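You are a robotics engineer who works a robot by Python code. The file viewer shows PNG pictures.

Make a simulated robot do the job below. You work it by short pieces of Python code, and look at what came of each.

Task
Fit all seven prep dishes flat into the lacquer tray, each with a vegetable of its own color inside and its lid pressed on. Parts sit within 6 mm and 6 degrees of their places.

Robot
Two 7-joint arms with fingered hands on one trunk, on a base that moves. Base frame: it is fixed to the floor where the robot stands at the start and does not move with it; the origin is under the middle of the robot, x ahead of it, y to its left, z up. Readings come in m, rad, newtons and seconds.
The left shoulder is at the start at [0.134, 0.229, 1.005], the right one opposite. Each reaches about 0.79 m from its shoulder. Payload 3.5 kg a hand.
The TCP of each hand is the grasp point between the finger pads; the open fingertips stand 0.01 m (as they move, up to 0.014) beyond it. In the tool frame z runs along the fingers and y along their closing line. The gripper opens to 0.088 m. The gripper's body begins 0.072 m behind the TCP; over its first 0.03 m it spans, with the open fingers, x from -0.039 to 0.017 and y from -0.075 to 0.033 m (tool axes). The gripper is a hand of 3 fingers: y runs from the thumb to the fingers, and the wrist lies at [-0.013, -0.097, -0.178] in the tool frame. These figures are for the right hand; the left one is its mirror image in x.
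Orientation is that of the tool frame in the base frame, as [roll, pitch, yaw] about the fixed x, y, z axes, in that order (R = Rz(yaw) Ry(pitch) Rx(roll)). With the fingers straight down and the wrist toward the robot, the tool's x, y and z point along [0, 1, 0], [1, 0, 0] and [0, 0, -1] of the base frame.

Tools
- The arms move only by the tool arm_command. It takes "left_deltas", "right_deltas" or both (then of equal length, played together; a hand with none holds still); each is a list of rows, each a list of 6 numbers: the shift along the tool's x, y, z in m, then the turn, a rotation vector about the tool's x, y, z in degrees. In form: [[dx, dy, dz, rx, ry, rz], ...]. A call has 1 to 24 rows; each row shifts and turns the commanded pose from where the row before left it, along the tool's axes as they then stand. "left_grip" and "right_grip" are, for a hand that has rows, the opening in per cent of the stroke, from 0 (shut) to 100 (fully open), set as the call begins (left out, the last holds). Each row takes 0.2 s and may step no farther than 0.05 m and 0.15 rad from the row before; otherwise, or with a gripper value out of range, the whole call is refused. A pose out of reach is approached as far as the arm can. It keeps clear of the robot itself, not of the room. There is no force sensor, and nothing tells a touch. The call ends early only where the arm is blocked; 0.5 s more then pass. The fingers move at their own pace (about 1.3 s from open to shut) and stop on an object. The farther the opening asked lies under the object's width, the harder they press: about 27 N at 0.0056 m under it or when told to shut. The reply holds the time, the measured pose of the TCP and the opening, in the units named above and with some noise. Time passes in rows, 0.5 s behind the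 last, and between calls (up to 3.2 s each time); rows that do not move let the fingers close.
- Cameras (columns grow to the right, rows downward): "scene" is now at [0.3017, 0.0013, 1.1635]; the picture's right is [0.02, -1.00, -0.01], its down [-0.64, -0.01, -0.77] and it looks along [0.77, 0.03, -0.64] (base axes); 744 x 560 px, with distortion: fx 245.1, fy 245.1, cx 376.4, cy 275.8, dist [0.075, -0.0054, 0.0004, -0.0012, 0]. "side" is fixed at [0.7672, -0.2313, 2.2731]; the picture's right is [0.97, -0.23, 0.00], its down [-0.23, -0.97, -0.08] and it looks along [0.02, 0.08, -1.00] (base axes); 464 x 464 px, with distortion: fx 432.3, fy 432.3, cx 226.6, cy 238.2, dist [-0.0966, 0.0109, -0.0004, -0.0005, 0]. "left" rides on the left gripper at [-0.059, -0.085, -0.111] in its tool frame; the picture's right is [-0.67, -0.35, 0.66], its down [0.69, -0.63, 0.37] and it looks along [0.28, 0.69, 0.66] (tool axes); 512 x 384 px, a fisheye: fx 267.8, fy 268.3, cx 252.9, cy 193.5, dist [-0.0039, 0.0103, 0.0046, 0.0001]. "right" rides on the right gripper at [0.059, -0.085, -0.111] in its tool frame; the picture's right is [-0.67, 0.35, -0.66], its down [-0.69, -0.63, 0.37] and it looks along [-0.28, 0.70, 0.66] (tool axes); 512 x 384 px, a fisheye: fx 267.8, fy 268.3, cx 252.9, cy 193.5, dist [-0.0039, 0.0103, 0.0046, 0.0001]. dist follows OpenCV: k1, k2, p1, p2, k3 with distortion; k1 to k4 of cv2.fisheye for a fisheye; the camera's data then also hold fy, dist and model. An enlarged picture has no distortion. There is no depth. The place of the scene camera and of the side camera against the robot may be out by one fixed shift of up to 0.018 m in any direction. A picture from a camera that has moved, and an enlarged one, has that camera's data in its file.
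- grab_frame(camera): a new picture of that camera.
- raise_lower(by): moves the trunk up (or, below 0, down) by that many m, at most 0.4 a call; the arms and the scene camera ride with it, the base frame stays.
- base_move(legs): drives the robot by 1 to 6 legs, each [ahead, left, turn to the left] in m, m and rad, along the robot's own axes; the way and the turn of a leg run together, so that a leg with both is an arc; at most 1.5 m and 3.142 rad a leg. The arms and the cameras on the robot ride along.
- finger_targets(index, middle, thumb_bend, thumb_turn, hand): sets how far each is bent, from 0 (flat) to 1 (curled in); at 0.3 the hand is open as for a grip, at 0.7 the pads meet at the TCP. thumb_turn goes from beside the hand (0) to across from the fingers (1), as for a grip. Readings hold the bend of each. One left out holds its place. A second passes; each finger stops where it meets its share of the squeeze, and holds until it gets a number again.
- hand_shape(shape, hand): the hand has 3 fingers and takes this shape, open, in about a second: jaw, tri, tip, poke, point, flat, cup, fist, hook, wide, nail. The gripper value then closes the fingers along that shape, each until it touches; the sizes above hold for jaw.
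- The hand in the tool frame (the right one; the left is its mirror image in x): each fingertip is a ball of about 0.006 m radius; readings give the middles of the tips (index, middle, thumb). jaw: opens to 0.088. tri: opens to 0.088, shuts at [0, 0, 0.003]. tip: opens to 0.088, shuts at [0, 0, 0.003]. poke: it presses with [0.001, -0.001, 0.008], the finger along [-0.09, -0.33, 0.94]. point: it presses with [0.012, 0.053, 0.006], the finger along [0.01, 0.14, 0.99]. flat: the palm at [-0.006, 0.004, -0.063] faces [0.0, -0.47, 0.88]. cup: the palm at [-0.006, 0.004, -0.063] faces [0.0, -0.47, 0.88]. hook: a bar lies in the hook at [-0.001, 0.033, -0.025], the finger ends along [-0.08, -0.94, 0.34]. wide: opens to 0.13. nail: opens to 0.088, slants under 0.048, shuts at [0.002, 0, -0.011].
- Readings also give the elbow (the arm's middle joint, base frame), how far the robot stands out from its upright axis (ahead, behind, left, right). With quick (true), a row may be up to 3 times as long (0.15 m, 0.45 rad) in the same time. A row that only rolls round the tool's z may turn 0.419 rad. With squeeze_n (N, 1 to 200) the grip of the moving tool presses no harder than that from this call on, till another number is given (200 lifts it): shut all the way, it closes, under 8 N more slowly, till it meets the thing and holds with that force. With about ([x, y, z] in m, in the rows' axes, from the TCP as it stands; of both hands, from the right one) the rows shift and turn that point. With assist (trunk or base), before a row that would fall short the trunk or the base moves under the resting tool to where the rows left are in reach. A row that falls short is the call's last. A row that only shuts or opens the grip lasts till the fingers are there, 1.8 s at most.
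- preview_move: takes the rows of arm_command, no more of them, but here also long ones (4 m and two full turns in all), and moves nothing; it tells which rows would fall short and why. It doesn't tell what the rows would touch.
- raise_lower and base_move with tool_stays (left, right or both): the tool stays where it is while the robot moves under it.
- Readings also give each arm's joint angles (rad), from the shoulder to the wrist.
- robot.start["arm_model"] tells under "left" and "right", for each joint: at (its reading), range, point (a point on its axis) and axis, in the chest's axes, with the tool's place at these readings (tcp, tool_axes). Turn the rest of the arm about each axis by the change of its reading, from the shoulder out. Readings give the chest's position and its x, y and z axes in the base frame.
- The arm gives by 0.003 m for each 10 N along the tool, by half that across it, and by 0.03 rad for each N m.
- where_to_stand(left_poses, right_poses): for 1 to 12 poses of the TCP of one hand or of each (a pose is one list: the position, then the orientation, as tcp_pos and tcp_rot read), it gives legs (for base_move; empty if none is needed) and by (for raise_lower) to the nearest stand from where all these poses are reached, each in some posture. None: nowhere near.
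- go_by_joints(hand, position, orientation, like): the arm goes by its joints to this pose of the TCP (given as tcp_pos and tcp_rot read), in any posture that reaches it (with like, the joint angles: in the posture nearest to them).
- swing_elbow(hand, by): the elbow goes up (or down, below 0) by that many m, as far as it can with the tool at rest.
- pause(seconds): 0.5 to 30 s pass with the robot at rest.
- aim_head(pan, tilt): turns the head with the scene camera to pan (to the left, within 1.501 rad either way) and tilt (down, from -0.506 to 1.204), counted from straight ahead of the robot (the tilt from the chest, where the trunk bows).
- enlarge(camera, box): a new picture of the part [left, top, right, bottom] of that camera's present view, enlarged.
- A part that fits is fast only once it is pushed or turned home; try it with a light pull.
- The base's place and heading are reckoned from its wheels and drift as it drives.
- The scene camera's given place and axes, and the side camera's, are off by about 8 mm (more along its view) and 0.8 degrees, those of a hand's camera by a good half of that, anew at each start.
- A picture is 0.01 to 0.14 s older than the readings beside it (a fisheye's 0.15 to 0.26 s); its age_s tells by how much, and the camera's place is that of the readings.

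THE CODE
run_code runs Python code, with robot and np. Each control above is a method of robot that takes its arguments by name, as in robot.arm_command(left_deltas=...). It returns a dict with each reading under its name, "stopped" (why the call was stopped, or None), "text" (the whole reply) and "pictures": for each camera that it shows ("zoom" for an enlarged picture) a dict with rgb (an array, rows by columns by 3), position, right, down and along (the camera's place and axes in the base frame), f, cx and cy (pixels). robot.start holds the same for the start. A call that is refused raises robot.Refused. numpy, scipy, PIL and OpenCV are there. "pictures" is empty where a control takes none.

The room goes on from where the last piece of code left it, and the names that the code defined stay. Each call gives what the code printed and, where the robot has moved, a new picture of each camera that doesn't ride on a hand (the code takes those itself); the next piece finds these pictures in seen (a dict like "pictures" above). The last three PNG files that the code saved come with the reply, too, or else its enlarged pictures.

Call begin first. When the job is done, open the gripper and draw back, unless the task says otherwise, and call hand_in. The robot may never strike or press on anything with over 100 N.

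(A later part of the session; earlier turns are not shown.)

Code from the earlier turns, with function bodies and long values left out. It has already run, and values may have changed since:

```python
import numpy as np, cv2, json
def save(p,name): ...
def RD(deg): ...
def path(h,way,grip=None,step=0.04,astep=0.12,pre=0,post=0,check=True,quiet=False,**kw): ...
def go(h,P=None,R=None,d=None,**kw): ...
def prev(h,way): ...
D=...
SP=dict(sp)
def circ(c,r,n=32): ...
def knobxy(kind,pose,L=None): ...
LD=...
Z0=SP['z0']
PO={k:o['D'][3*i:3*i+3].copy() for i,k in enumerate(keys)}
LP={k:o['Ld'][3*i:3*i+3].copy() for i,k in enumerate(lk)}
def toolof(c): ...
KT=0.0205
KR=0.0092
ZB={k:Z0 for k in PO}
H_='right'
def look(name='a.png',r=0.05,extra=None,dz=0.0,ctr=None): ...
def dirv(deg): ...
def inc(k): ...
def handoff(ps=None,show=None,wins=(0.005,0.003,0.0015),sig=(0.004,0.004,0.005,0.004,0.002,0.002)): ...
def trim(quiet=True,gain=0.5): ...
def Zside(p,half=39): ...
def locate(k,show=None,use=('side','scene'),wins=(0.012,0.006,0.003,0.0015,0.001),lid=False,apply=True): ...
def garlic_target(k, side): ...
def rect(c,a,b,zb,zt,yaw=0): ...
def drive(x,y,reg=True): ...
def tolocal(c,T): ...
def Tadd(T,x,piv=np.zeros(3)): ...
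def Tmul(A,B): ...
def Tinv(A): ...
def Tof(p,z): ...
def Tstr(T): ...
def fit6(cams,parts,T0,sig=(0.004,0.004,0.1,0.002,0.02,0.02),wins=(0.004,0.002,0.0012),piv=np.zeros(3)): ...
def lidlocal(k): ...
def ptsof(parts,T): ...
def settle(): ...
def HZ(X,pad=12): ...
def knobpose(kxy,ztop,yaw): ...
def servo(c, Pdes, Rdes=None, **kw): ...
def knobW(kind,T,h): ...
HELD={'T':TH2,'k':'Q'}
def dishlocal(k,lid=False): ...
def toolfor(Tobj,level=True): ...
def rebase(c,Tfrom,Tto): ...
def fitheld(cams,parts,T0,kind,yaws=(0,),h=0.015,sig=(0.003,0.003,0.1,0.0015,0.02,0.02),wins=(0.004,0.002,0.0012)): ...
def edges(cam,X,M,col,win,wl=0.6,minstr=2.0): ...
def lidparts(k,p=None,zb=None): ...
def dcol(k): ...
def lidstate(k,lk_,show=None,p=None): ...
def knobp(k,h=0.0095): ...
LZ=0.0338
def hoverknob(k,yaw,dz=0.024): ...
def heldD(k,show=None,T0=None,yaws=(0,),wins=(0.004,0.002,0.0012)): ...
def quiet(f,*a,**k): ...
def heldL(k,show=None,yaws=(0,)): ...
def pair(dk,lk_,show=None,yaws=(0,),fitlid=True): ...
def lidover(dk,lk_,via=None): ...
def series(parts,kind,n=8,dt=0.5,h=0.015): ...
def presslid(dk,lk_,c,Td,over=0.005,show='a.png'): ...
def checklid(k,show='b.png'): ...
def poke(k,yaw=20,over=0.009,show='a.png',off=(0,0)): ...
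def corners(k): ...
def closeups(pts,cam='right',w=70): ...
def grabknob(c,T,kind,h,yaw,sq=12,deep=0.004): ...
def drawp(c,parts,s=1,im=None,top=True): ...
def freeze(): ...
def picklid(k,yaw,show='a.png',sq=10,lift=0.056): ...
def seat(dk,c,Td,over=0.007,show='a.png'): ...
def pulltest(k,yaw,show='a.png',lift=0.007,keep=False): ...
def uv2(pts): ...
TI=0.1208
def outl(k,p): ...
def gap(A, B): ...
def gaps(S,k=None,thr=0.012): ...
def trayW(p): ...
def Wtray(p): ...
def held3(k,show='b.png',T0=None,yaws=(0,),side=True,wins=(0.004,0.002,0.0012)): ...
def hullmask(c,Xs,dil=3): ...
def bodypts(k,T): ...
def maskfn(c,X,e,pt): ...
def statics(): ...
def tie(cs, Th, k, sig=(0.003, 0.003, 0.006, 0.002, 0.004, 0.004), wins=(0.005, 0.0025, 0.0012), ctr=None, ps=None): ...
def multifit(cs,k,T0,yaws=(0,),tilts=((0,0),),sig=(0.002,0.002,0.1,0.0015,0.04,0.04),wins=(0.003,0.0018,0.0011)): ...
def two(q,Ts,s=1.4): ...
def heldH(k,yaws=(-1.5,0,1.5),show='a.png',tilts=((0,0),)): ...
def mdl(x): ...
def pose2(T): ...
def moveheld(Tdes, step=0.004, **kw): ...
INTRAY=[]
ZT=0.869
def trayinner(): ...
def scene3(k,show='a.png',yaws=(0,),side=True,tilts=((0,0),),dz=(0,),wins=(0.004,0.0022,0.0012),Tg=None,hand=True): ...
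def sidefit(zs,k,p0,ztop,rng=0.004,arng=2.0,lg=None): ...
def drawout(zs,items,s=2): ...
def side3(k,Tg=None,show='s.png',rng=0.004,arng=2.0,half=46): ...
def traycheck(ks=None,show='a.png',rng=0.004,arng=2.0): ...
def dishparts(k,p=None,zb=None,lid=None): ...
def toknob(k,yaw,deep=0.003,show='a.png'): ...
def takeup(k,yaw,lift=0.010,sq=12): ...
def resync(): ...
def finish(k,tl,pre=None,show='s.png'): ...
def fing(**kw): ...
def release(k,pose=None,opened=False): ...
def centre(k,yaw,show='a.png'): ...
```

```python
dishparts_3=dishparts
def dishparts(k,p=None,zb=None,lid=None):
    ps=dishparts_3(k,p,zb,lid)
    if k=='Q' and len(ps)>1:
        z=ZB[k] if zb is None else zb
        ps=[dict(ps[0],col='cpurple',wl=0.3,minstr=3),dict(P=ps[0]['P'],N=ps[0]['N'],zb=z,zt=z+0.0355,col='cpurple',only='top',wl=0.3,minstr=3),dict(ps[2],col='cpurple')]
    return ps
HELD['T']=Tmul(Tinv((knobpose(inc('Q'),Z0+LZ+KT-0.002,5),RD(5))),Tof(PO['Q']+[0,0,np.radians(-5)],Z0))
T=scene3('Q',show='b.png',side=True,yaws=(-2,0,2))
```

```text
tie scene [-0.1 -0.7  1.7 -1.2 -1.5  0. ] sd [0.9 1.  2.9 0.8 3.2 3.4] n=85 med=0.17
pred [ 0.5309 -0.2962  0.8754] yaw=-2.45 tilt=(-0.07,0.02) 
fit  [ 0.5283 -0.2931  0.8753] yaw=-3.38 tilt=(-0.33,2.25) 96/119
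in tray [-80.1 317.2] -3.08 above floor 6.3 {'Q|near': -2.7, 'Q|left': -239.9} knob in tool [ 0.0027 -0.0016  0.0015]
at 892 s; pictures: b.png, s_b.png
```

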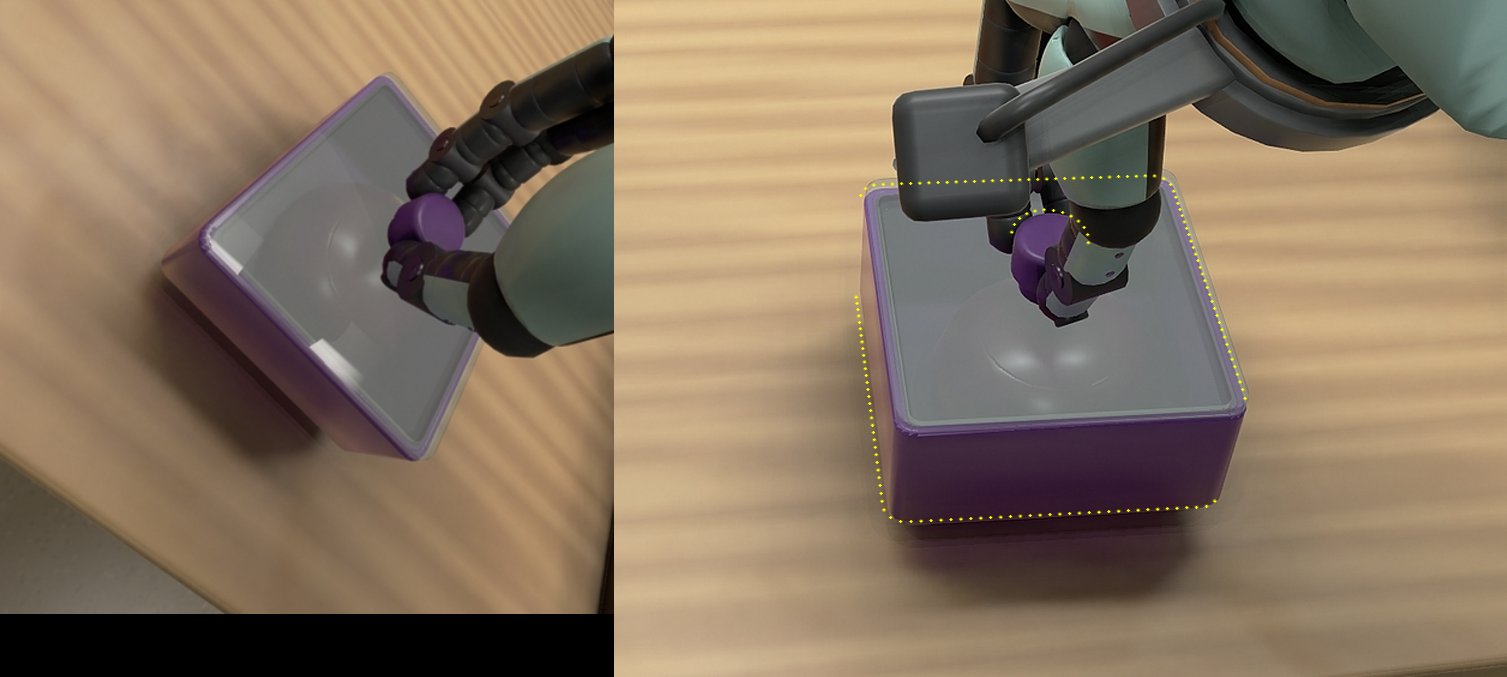

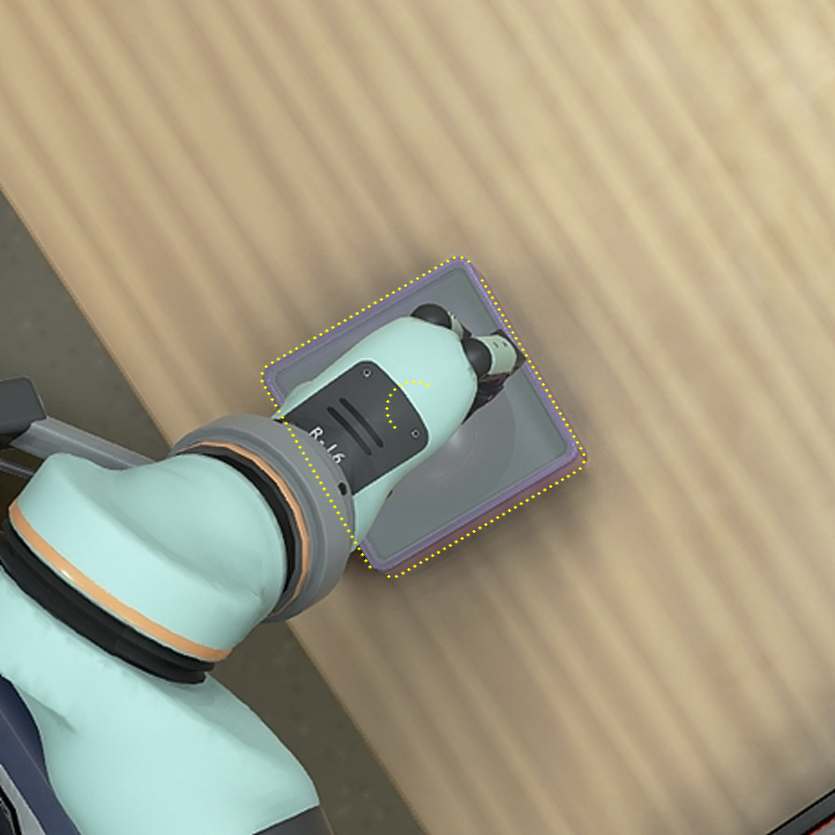

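```python
def bestpose(k,p0,r=0.006,st=0.0005,cap=4.5):
    S={j:Wtray(PO[j]) for j in INTRAY}; O={j:outl(j,S[j]) for j in S}; best=None
    for dx in np.arange(-r,r+1e-9,st):
        for dy in np.arange(-r,r+1e-9,st):
            p=np.array(p0)+[dx,dy,0]; o=outl(k,p)
            g=min(min(gap(o,O[j]) for j in O),TI-np.abs(o).max())*1000; s=min(g,cap)-np.hypot(dx,dy)*20
            if best is None or s>best[0]: best=(s,p)
    print('best',(best[1][:2]*1000).round(1),gaps(dict(S,**{k:best[1]}),k)); return best[1]
go(H_,d=[0,0,0.068],step=0.008,quiet=True)
go(H_,[0.57,-0.44,0.996],25,step=0.015,astep=0.06,quiet=True)
drive(0.03,-0.30); resync()
pe=bestpose('Q',[0,0.06,np.pi/4],r=0.004,st=0.0005); pw=trayW(pe)
Tt=toolfor(Tof(pw,ZT+0.062)); print(prev(H_,[(np.r_[Tt[0][:2],0.995],Tt[1]),Tt,(Tt[0]-[0,0,0.065],Tt[1])])[:50])
path(H_,[(np.r_[Tt[0][:2],0.995],Tt[1])],step=0.01,astep=0.06); go(H_,Tt[0],step=0.008); settle()
T=scene3('Q',yaws=(-2,0,2),tilts=((0,0),(1.5,-1.5)))
```

```text
register scene d(mm,mrad)= [ 0.8 -2.3 -1.4 -0.4 -0.  -1.5] n=1107 med=0.40
base [ 0.0295 -0.2969 -0.0014]
best [ 0.  59.5] {'Q|left': 4.8, 'Q|G2': 3.9, 'Q|G1': 8.4, 'Q|W1': 4.3, 'Q|R': 3.7}
every row is in reach
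right fingertips at the last
right t=901.2 P=[ 0.6107 -0.5512  0.9957] yaw=53.2 tilt=2.2 err=[0.6 0.4 0.7] w=0.0097 q=[ 1.39  1.34 -0.68  1.63  2.26 -1.51  0.14] elb=[ 0.32 -0.78  1.07]
right t=901.9 P=[ 0.6102 -0.552   0.9817] yaw=53.0 tilt=2.2 err=[ 0.1 -0.3  0.1] w=0.0097 q=[ 1.35  1.34 -0.67  1.65  2.23 -1.47  0.13] elb=[ 0.32 -0.78  1.07]
 tie scene [ 0.   0.   0.8 -0.9 -2.6 -2.9] sd [0.2 0.2 0.7 0.2 0.7 1.2] n=780 med=0.34
pred [ 0.6067 -0.5499  0.9308] yaw=44.52 tilt=(-0.07,0.04) 
fit  [ 0.6088 -0.551   0.9293] yaw=43.24 tilt=(0.36,-1.68) 136/185
in tray [ 1.7 59.7] 43.54 above floor 60.3 {'Q|left': 4.5, 'Q|G2': 1.9, 'Q|G1': 8.7, 'Q|W1': 2.3, 'Q|R': 3.9} knob in tool [ 0.0013 -0.0024  0.003 ]
at 902 s; pictures: scene, side, a.png, s_a.png
```

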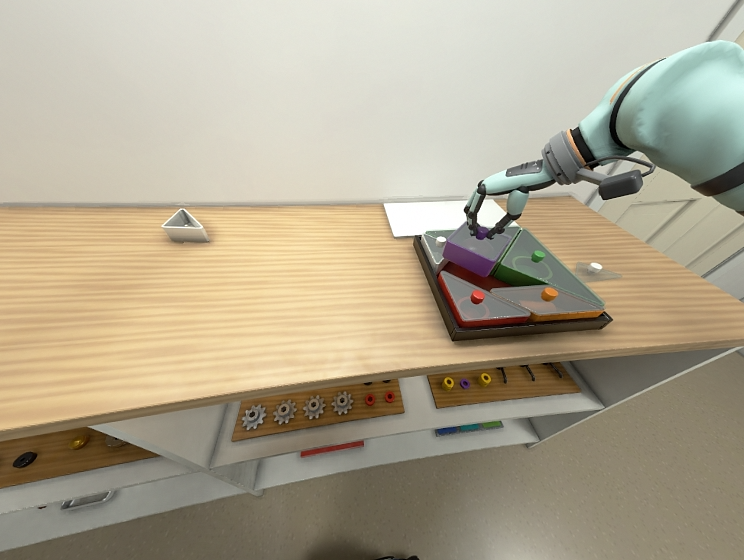

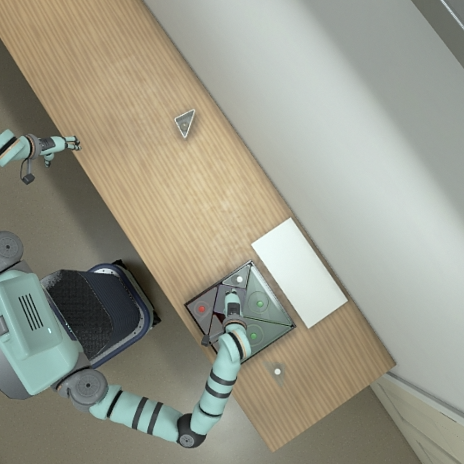

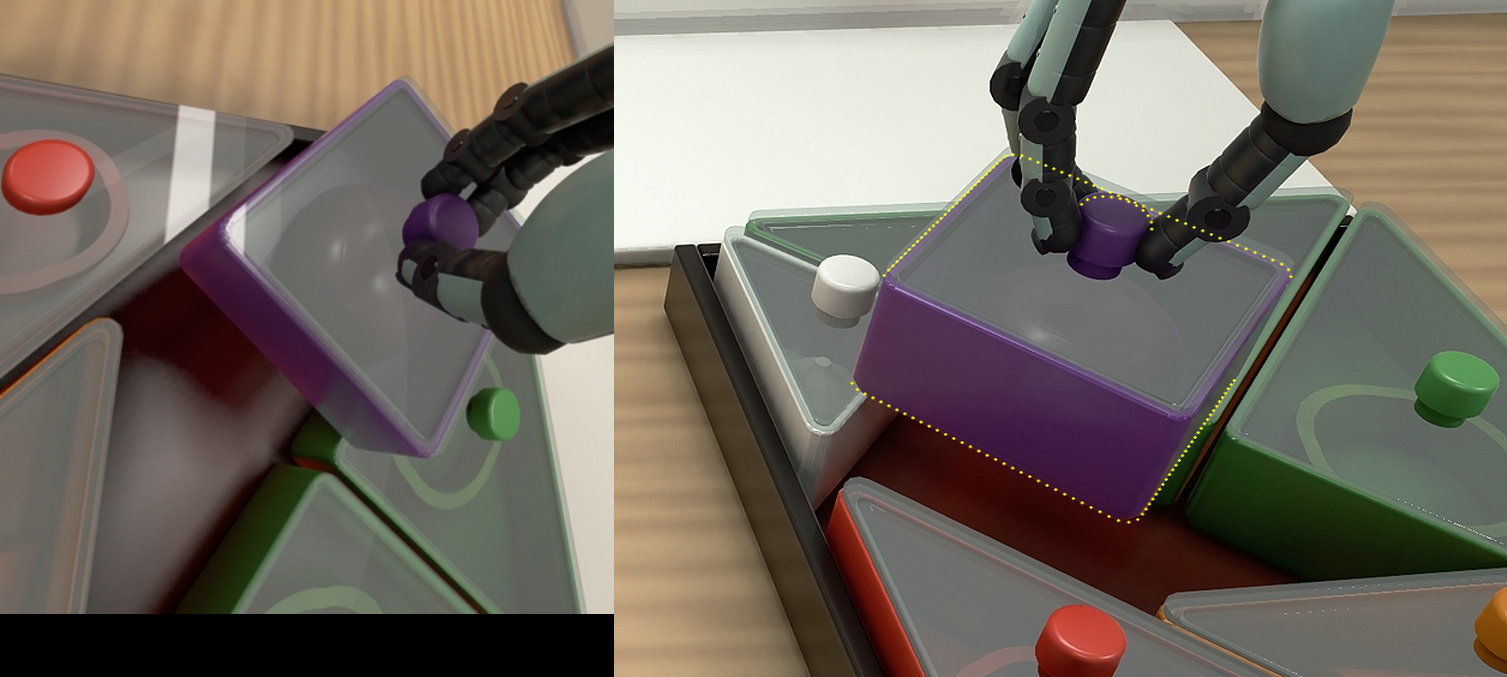

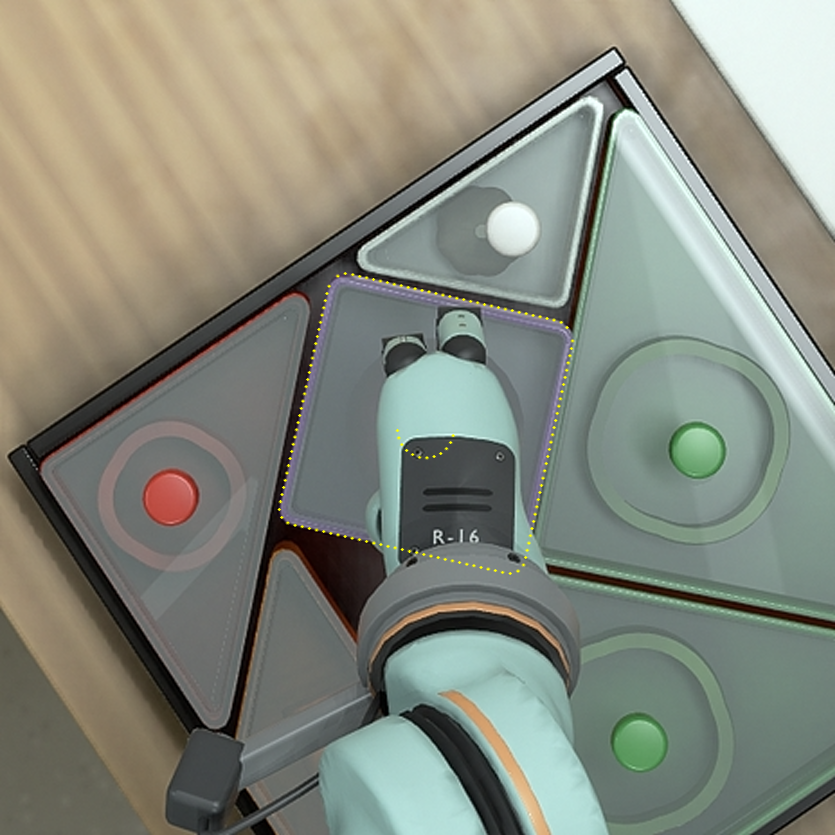

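```python
moveheld(Tof(pw,ZT+0.058)); moveheld(Tof(pw,ZT+0.044)); settle()
T=scene3('Q')
g_=gaps(dict({j:Wtray(PO[j]) for j in INTRAY},Q=Wtray(pose2(T))),'Q')
moveheld(Tof(pw,ZT+0.043)); moveheld(Tof(pw,ZT+0.032),step=0.002); settle()
T=scene3('Q',show='b.png')
```

```text
tie scene [ 0.1 -0.1  0.7 -1.  -2.5 -2.9] sd [0.2 0.2 0.7 0.2 0.7 1.2] n=764 med=0.35
pred [ 0.6078 -0.5524  0.914 ] yaw=44.90 tilt=(0.17,0.04) 
fit  [ 0.6074 -0.5512  0.9131] yaw=44.58 tilt=(0.00,-0.13) 129/178
in tray [ 0.3 59.5] 44.88 above floor 44.1 {'Q|left': 4.7, 'Q|G2': 3.6, 'Q|G1': 8.4, 'Q|W1': 4.0, 'Q|R': 3.9} knob in tool [ 0.0026 -0.0016  0.0039]
 tie scene [ 0.1 -0.1  1.  -1.  -2.7 -3. ] sd [0.2 0.2 0.8 0.3 0.8 1.3] n=726 med=0.39
pred [ 0.6048 -0.5495  0.9005] yaw=44.52 tilt=(-0.08,-0.16) 
fit  [ 0.6064 -0.5506  0.9026] yaw=44.79 tilt=(2.43,1.76) 101/188
in tray [-0.7 60.1] 45.09 above floor 33.6 {'Q|left': 4.2, 'Q|G2': 4.7, 'Q|G1': 9.0, 'Q|W1': 4.3, 'Q|R': 2.8, 'Q|O': 11.9} knob in tool [-0.0019 -0.0024  0.0017]
at 907 s; pictures: scene, side, s_a.png, b.png, s_b.png
```

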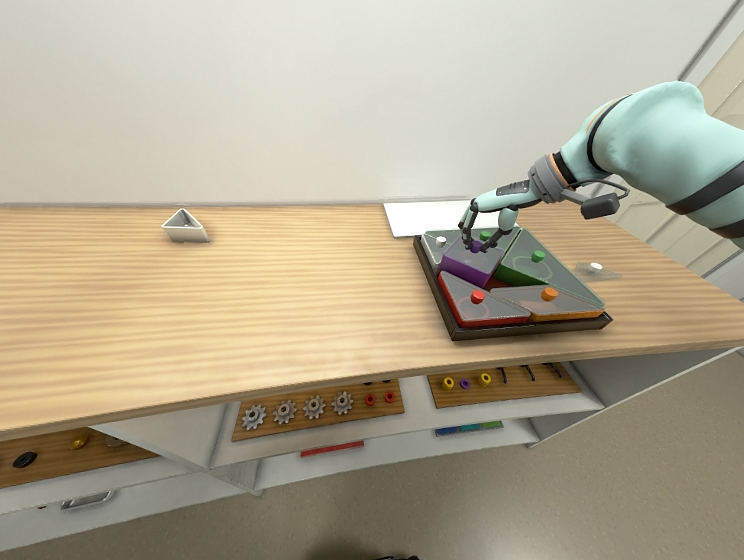

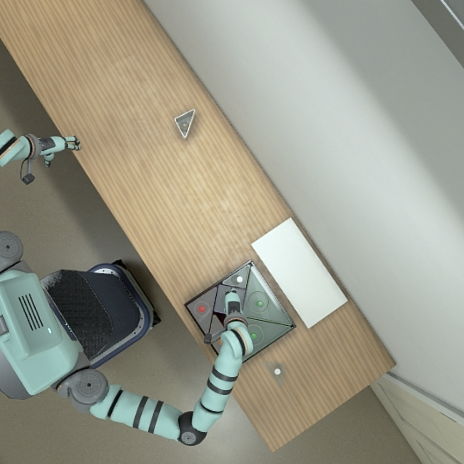

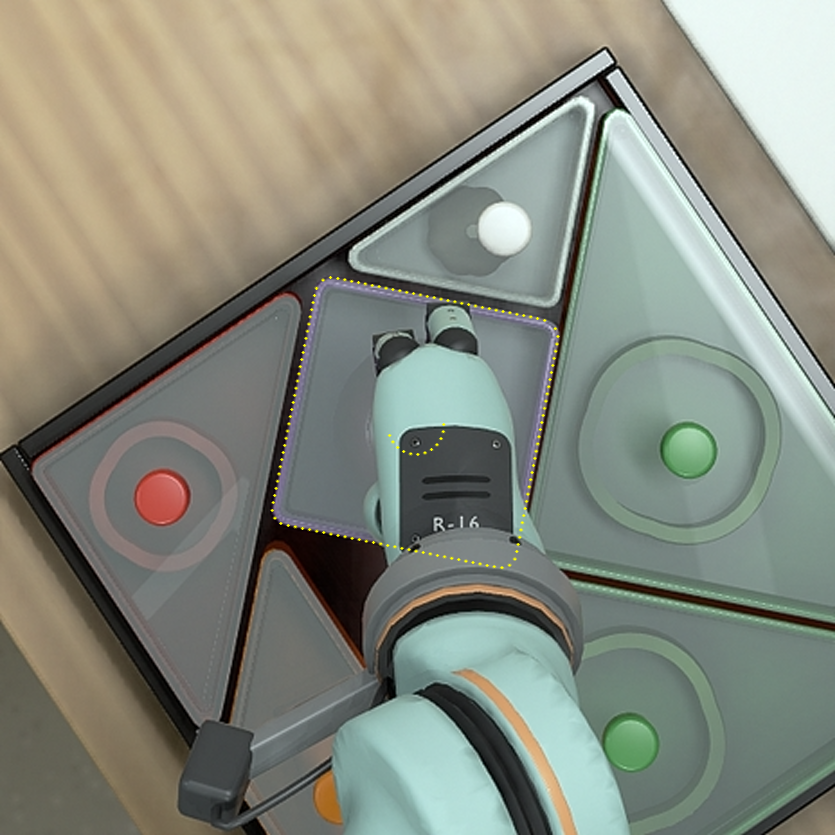

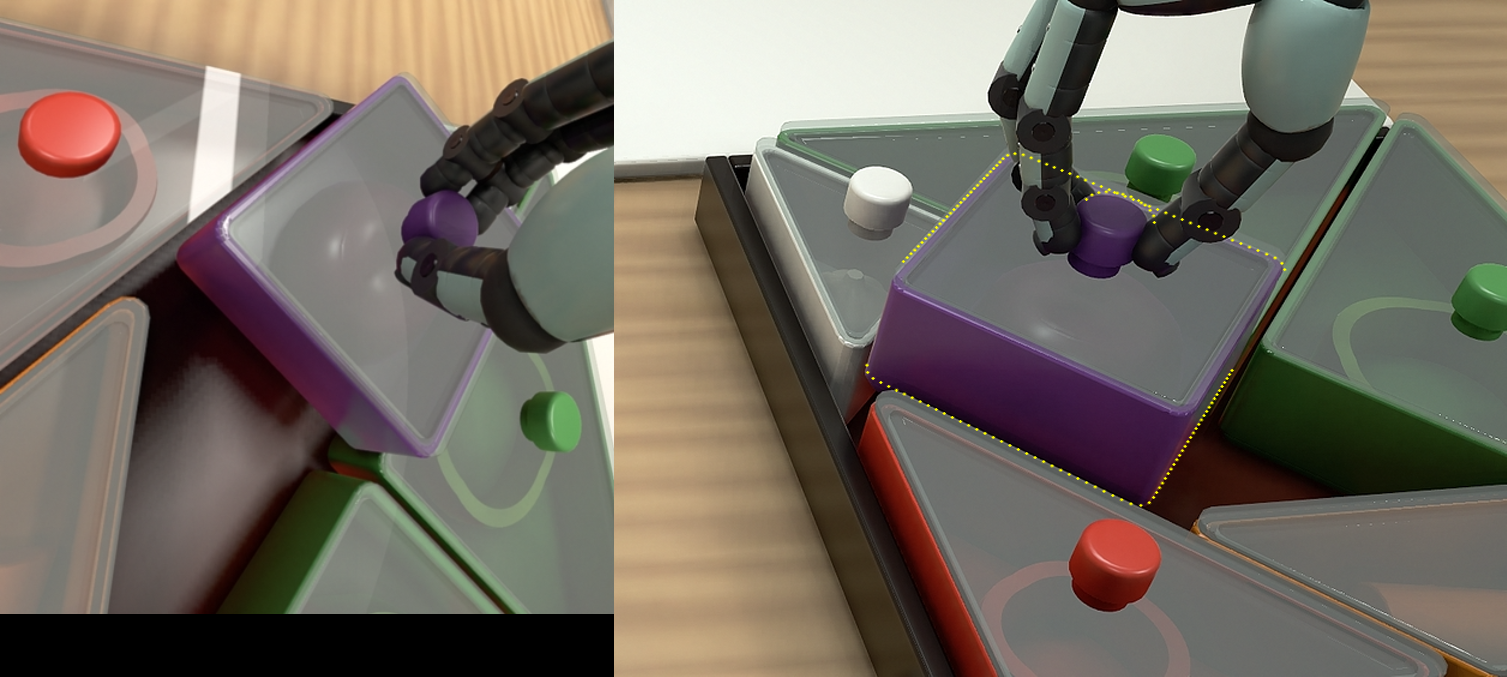

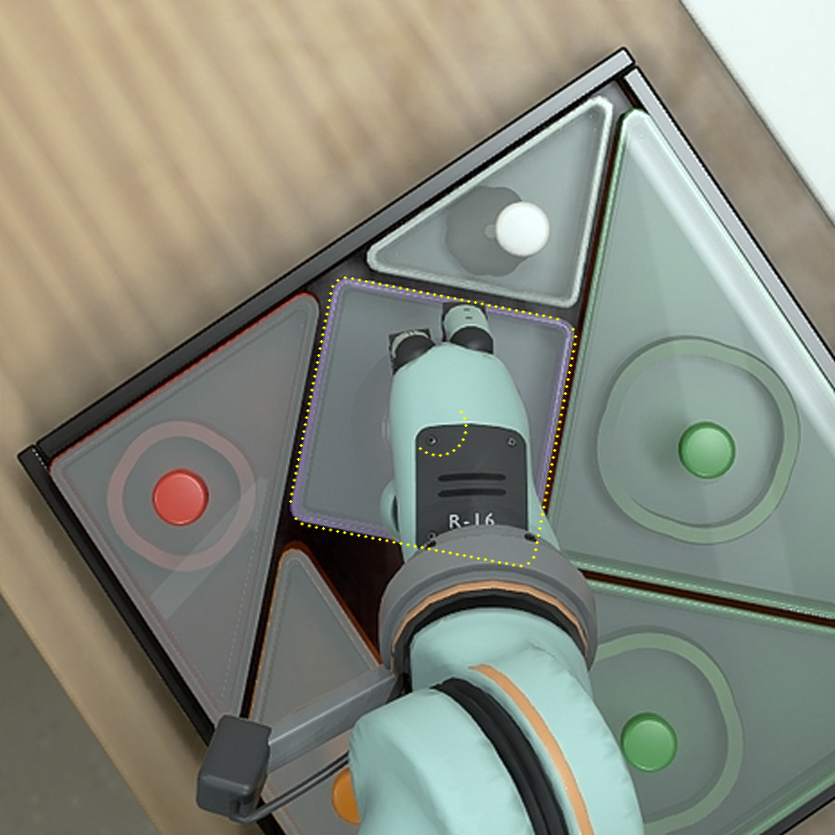

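```python
T=side3('Q',Tof(pw,ZT+0.032),show=None,rng=0.003)
moveheld(Tof(pw,ZT+0.003),step=0.003); settle()
T=side3('Q',Tof(pw,ZT+0.003),show=None,rng=0.003)
T=finish('Q',[0.0012,0.0612,np.pi/4]); look('a.png',r=0.08,dz=-0.02);
```

```text
side [ 0.6076 -0.5505  0.901 ] yaw=44.94 tilt=(0.00,0.00) score 22.0/127 in tray [ 0.5 60.2] 45.24 {'Q|left': 4.0, 'Q|G2': 3.9, 'Q|G1': 9.1, 'Q|W1': 3.3, 'Q|R': 3.5}
side [ 0.6082 -0.5509  0.872 ] yaw=44.62 tilt=(0.00,0.00) score 21.9/124 in tray [ 1.1 59.8] 44.92 {'Q|left': 4.4, 'Q|G2': 3.3, 'Q|G1': 8.7, 'Q|W1': 3.3, 'Q|R': 4.2}
side [ 0.6079 -0.5496  0.871 ] yaw=44.62 tilt=(0.00,-0.00) score 21.8/126 in tray [ 0.8 61.1] 44.92 {'Q|left': 3.2, 'Q|G2': 4.4, 'Q|G1': 10.0, 'Q|W1': 2.6, 'Q|R': 3.1}
side [ 0.6086 -0.55    0.869 ] yaw=44.62 tilt=(0.00,0.00) score 21.9/126 in tray [ 1.5 60.7] 44.92 {'Q|left': 3.5, 'Q|G2': 3.6, 'Q|G1': 9.6, 'Q|W1': 2.4, 'Q|R': 3.9}
at 913 s; pictures: scene, side, s.png, a.png
```

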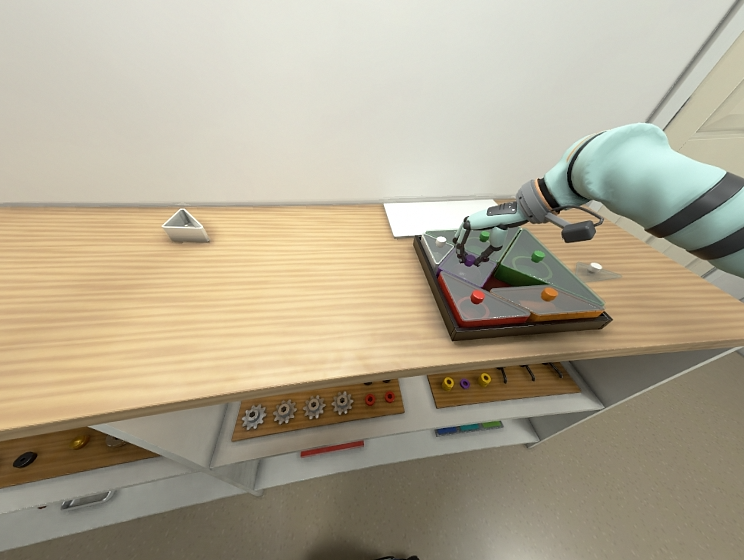

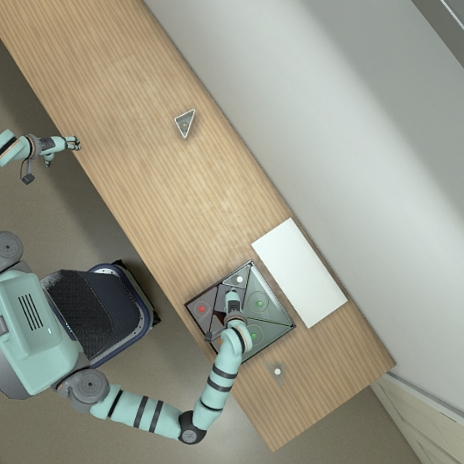

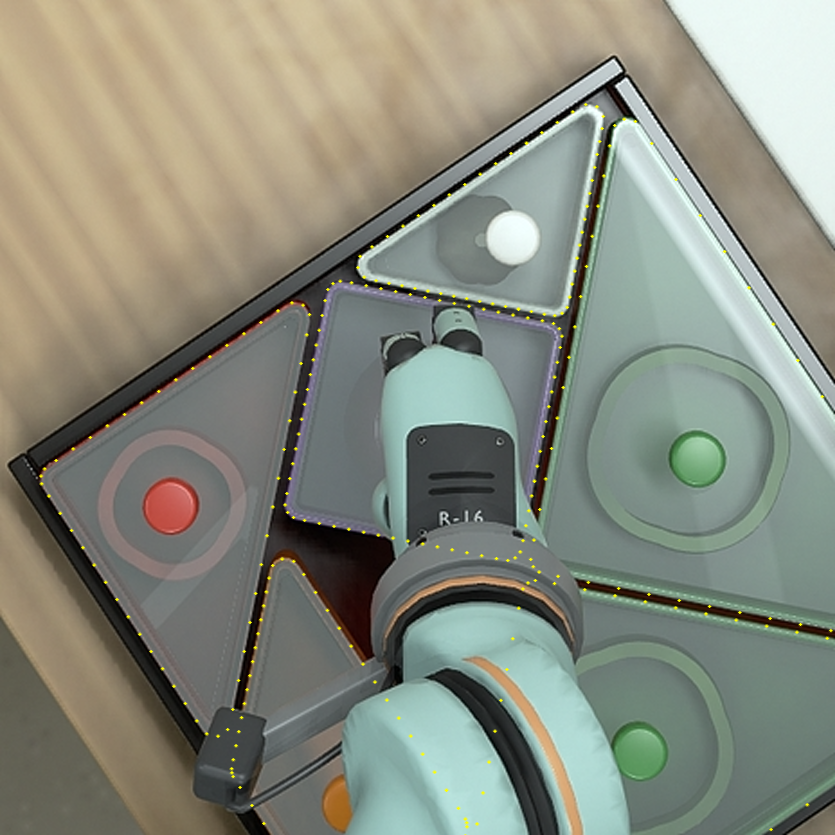

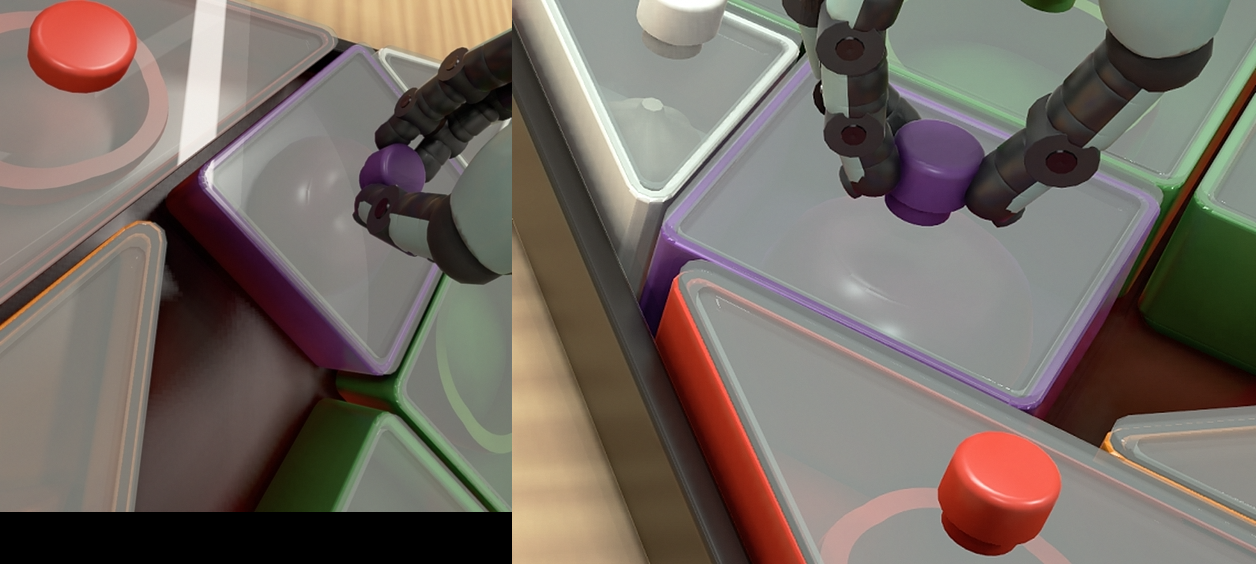

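```python
release('Q',pose2(T))
go(H_,[0.60,-0.66,0.985],0,quiet=True)
drive(0.06,-0.45); resync()
traycheck(show='b.png')
quiet(locate,'Wa',lid=True,wins=(0.004,0.002,0.001))
kq=knobxy(LD['Wa'][0],LP['Wa']); print(kq)
for y in (-45,-55,-65): print(y,prev(H_,[(np.r_[kq,0.975],y),(np.r_[kq,0.878],y)])[:200])
```

```text
fingers [0.56, 0.56, 0.61, 1.0] [[0.0078, 0.0203, 0.0036], [-0.0074, 0.0209, 0.0035], [0.001, -0.0141, 0.002]]
fingers [0.56, 0.56, 0.55, 1.0] [[0.0053, 0.0213, 0.0031], [-0.0089, 0.0209, 0.003], [0.0001, -0.0216, 0.0025]]
grip 42 w 0.0365 tips [[0.0076, 0.0246, 0.0037], [-0.0071, 0.0245, 0.0025], [-0.0008, -0.0262, 0.0031]]
register scene d(mm,mrad)= [-0.9 -1.3  3.7 -0.7 -2.   1.9] n=2027 med=0.52
base [ 0.0612 -0.4525 -0.0017]
G2 [81.5 -2.2] 179.9 off nominal [ 1.5 -2.2] moved [ 0.  -0.2] score 23/132
G1 [  0.2 -82. ] 90.0 off nominal [ 0.2 -2. ] moved [0. 0.] score 24/132
W1 [ 61.9 101.2] -90.2 off nominal [1.9 1.2] moved [0.  0.1] score 25/132
R [-81.2  81. ] 135.0 off nominal [-1.2  1. ] moved [0. 0.] score 23/132
O [-91.3 -31.5] 90.0 off nominal [-1.3 -1.5] moved [0. 0.] score 22/176
Q [ 2.7 60.7] 45.6 off nominal [2.7 0.7] moved [1.2 0. ] score 23/176
{'G2|far': 0.2, 'G2|W1': 3.9, 'G2|Q': 2.5, 'G1|right': -0.3, 'G1|G2': 2.5, 'G1|O': 3.2, 'W1|left': 0.4, 'R|near': 0.5, 'R|left': 0.7, 'O|near': 0.4, 'O|R': 3.5, 'Q|left': 3.5, 'Q|W1': 1.1, 'Q|R': 4.5}
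locate Wa [ 0.6001 -0.824 ] 3.73 deg moved [-0.1  0.3] -0.24 n=123 med=0.15
[ 0.605  -0.8237]
-45 every row is in reach
right fingertips at the last pose, as now bent (base frame): [[0.906, -0.499, 0.874], [0.902, -0.512, 0.875], [0.857, -0.489, 0.875]]
-55 every row is in reach
right fingertips at the last pose, as now bent (base frame): [[0.906, -0.503, 0.874], [0.899, -0.515, 0.875], [0.859, -0.484, 0.875]]
-65 every row is in reach
right fingertips at the last pose, as now bent (base frame): [[0.904, -0.508, 0.874], [0.895, -0.518, 0.875], [0.862, -0.481, 0.875]]
at 924 s; pictures: scene, side, b.png
```

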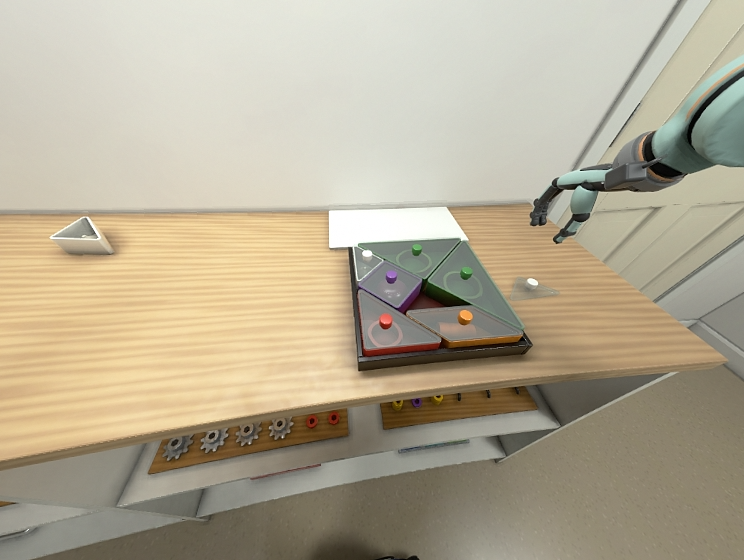

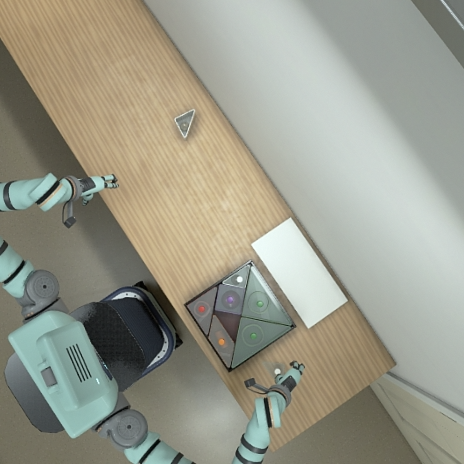

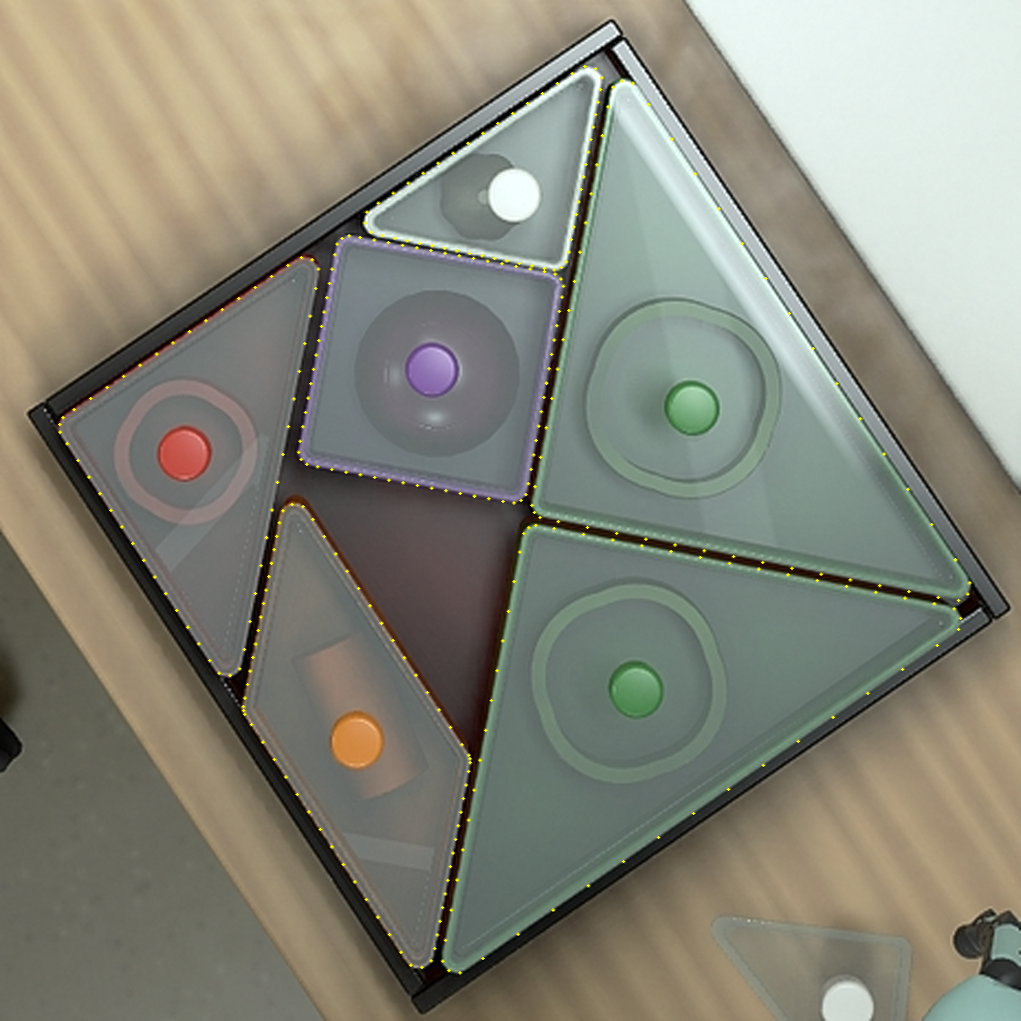

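```python
go(H_,[0.607,-0.826,0.985],-58,astep=0.1,quiet=True)
c,T=quiet(picklid,'Wa',-58)
```

```text
lid seen [ 0.6    -0.8233  0.8643] yaw=3.79 tilt=(-0.01,0.00) n=68 med=0.08
right t=929.9 P=[ 0.6055 -0.8232  0.88  ] yaw=-58.0 tilt=0.3 err=[-0.1  0.4 -1.2] w=0.0365 q=[ 1.45  1.46 -1.15  1.96  1.72 -2.04  2.55] elb=[ 0.33 -0.94  1.09]
grip 0 w 0.0101 tips [[0.0082, 0.0077, 0.0043], [-0.0073, 0.0113, 0.0028], [-0.0004, -0.0135, 0.002]]
freeze fingers [0.68, 0.65, 0.63, 1.0] [[0.0082, 0.0077, 0.0043], [-0.008, 0.0111, 0.0029], [-0.0004, -0.0135, 0.002]]
held [ 0.5986 -0.823   0.9215] yaw=8.29 tilt=(0.09,0.77) n=38 med=0.09 
head [ 0.5973 -0.8222  0.9212] yaw=7.89 tilt=(-0.10,0.19) knob top in tool [-0.0022 -0.0024 -0.0051]
at 935 s; pictures: scene, side, a.png
```

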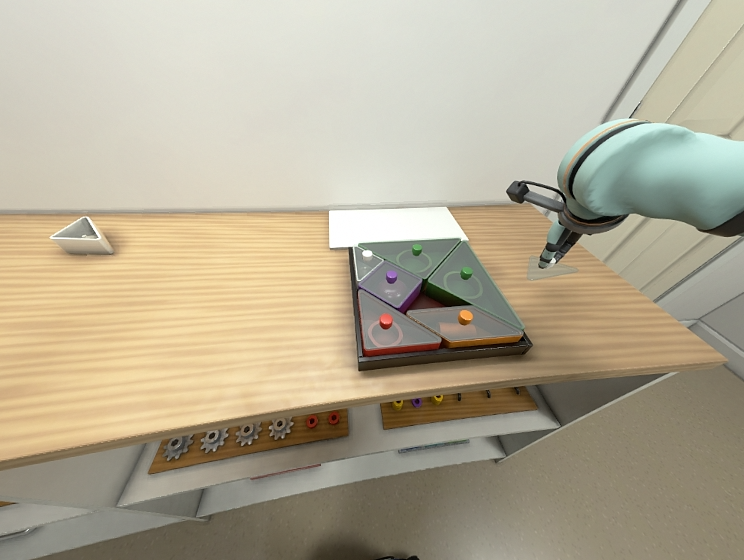

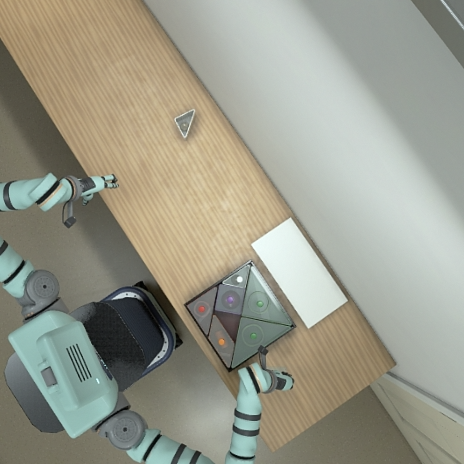

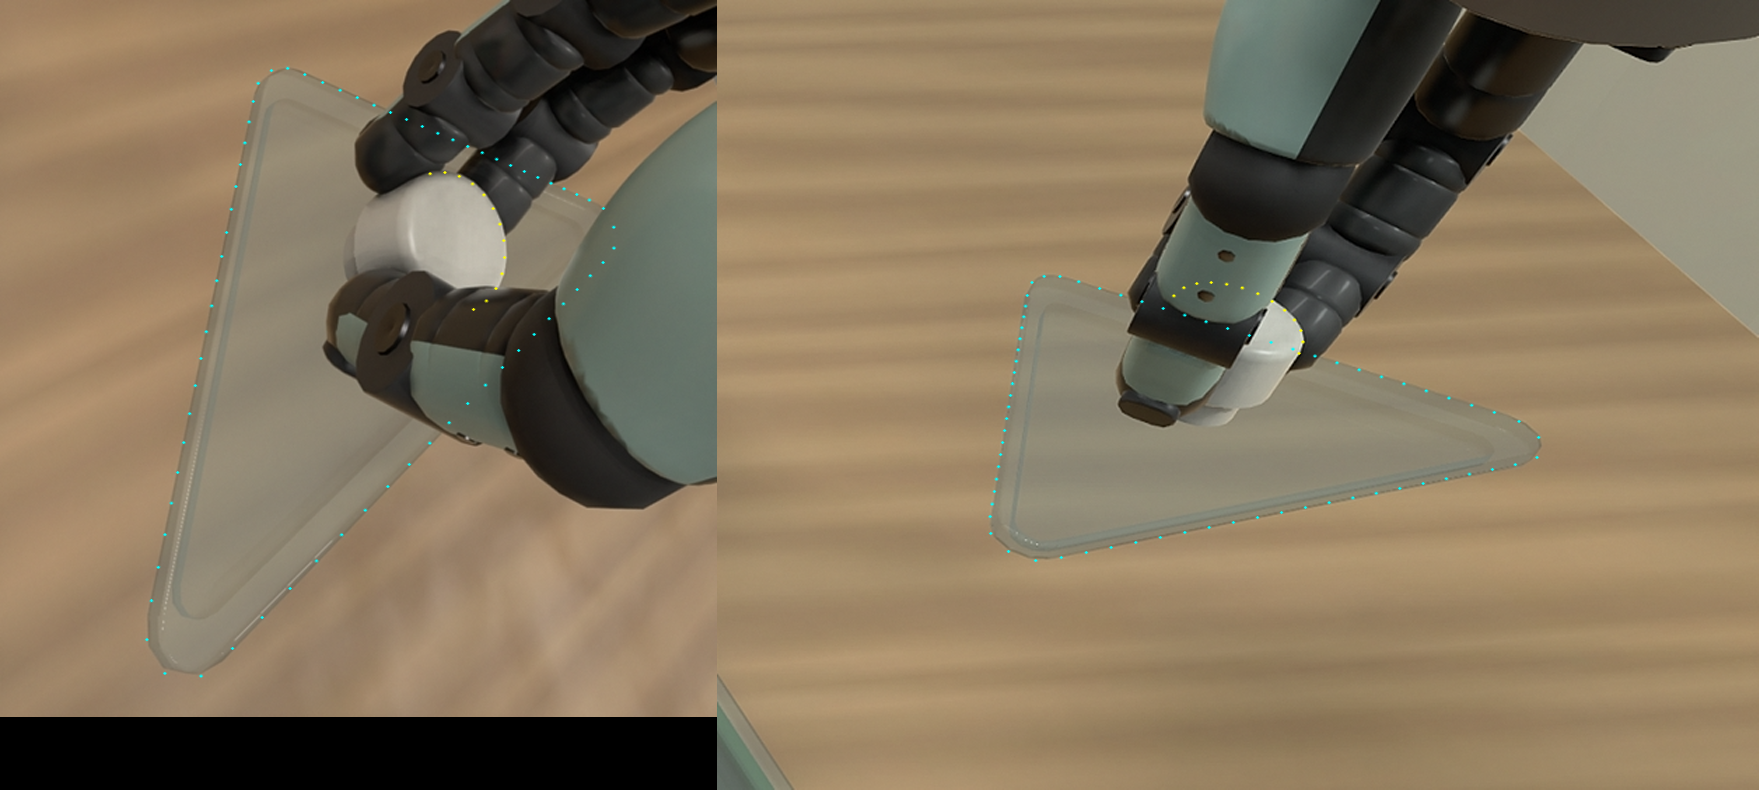

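```python
go(H_,d=[0,0,0.055],step=0.015,quiet=True)
go(H_,[0.66,-0.72,0.995],0,step=0.025,astep=0.08,quiet=True)
go(H_,[0.66,-0.62,0.995],62,step=0.025,astep=0.08)
drive(0.13,0.10); resync()
quiet(locate,'W2',wins=(0.006,0.003,0.0015,0.001),show='c.png')
quiet(heldL,'Wa','a.png',(-2,0,2))
Tt=toolfor(Tof(PO['W2'],Z0+SP['H']+0.016)); print(Tt[0]); print(prev(H_,[(np.r_[Tt[0][:2],0.975],Tt[1]),Tt,(Tt[0]-[0,0,0.03],Tt[1])])[:300])
```

```text
right t=942.5 P=[ 0.6614 -0.6202  0.9933] yaw=61.7 tilt=0.2 err=[ 1.4 -0.2 -1.7] w=0.0076 q=[ 1.48  1.02 -0.61  1.51  2.18 -1.73  0.24] elb=[ 0.42 -0.86  1.04]
register scene d(mm,mrad)= [  2.1   6.1 -20.5   1.9   0.1   0.5] n=144 med=0.23
base [ 0.1265  0.1003 -0.0152]
locate W2 [0.8093 0.0071] 127.78 deg moved [-3.9  0.3] -0.80 n=99 med=0.15
held [ 0.7303 -0.083   0.9798] yaw=126.56 tilt=(-1.17,-1.01) n=41 med=0.07 
head [ 0.7291 -0.0819  0.9787] yaw=127.19 tilt=(-2.46,-1.53) knob top in tool [-0.0023 -0.0023 -0.0056]
[0.8053 0.0142 0.9288]
every row is in reach
right fingertips at the last pose, as now bent (base frame): [[0.7, 0.349, 0.896], [0.716, 0.354, 0.896], [0.708, 0.328, 0.896]]
at 946 s; pictures: scene, side, c.png, a.png
```

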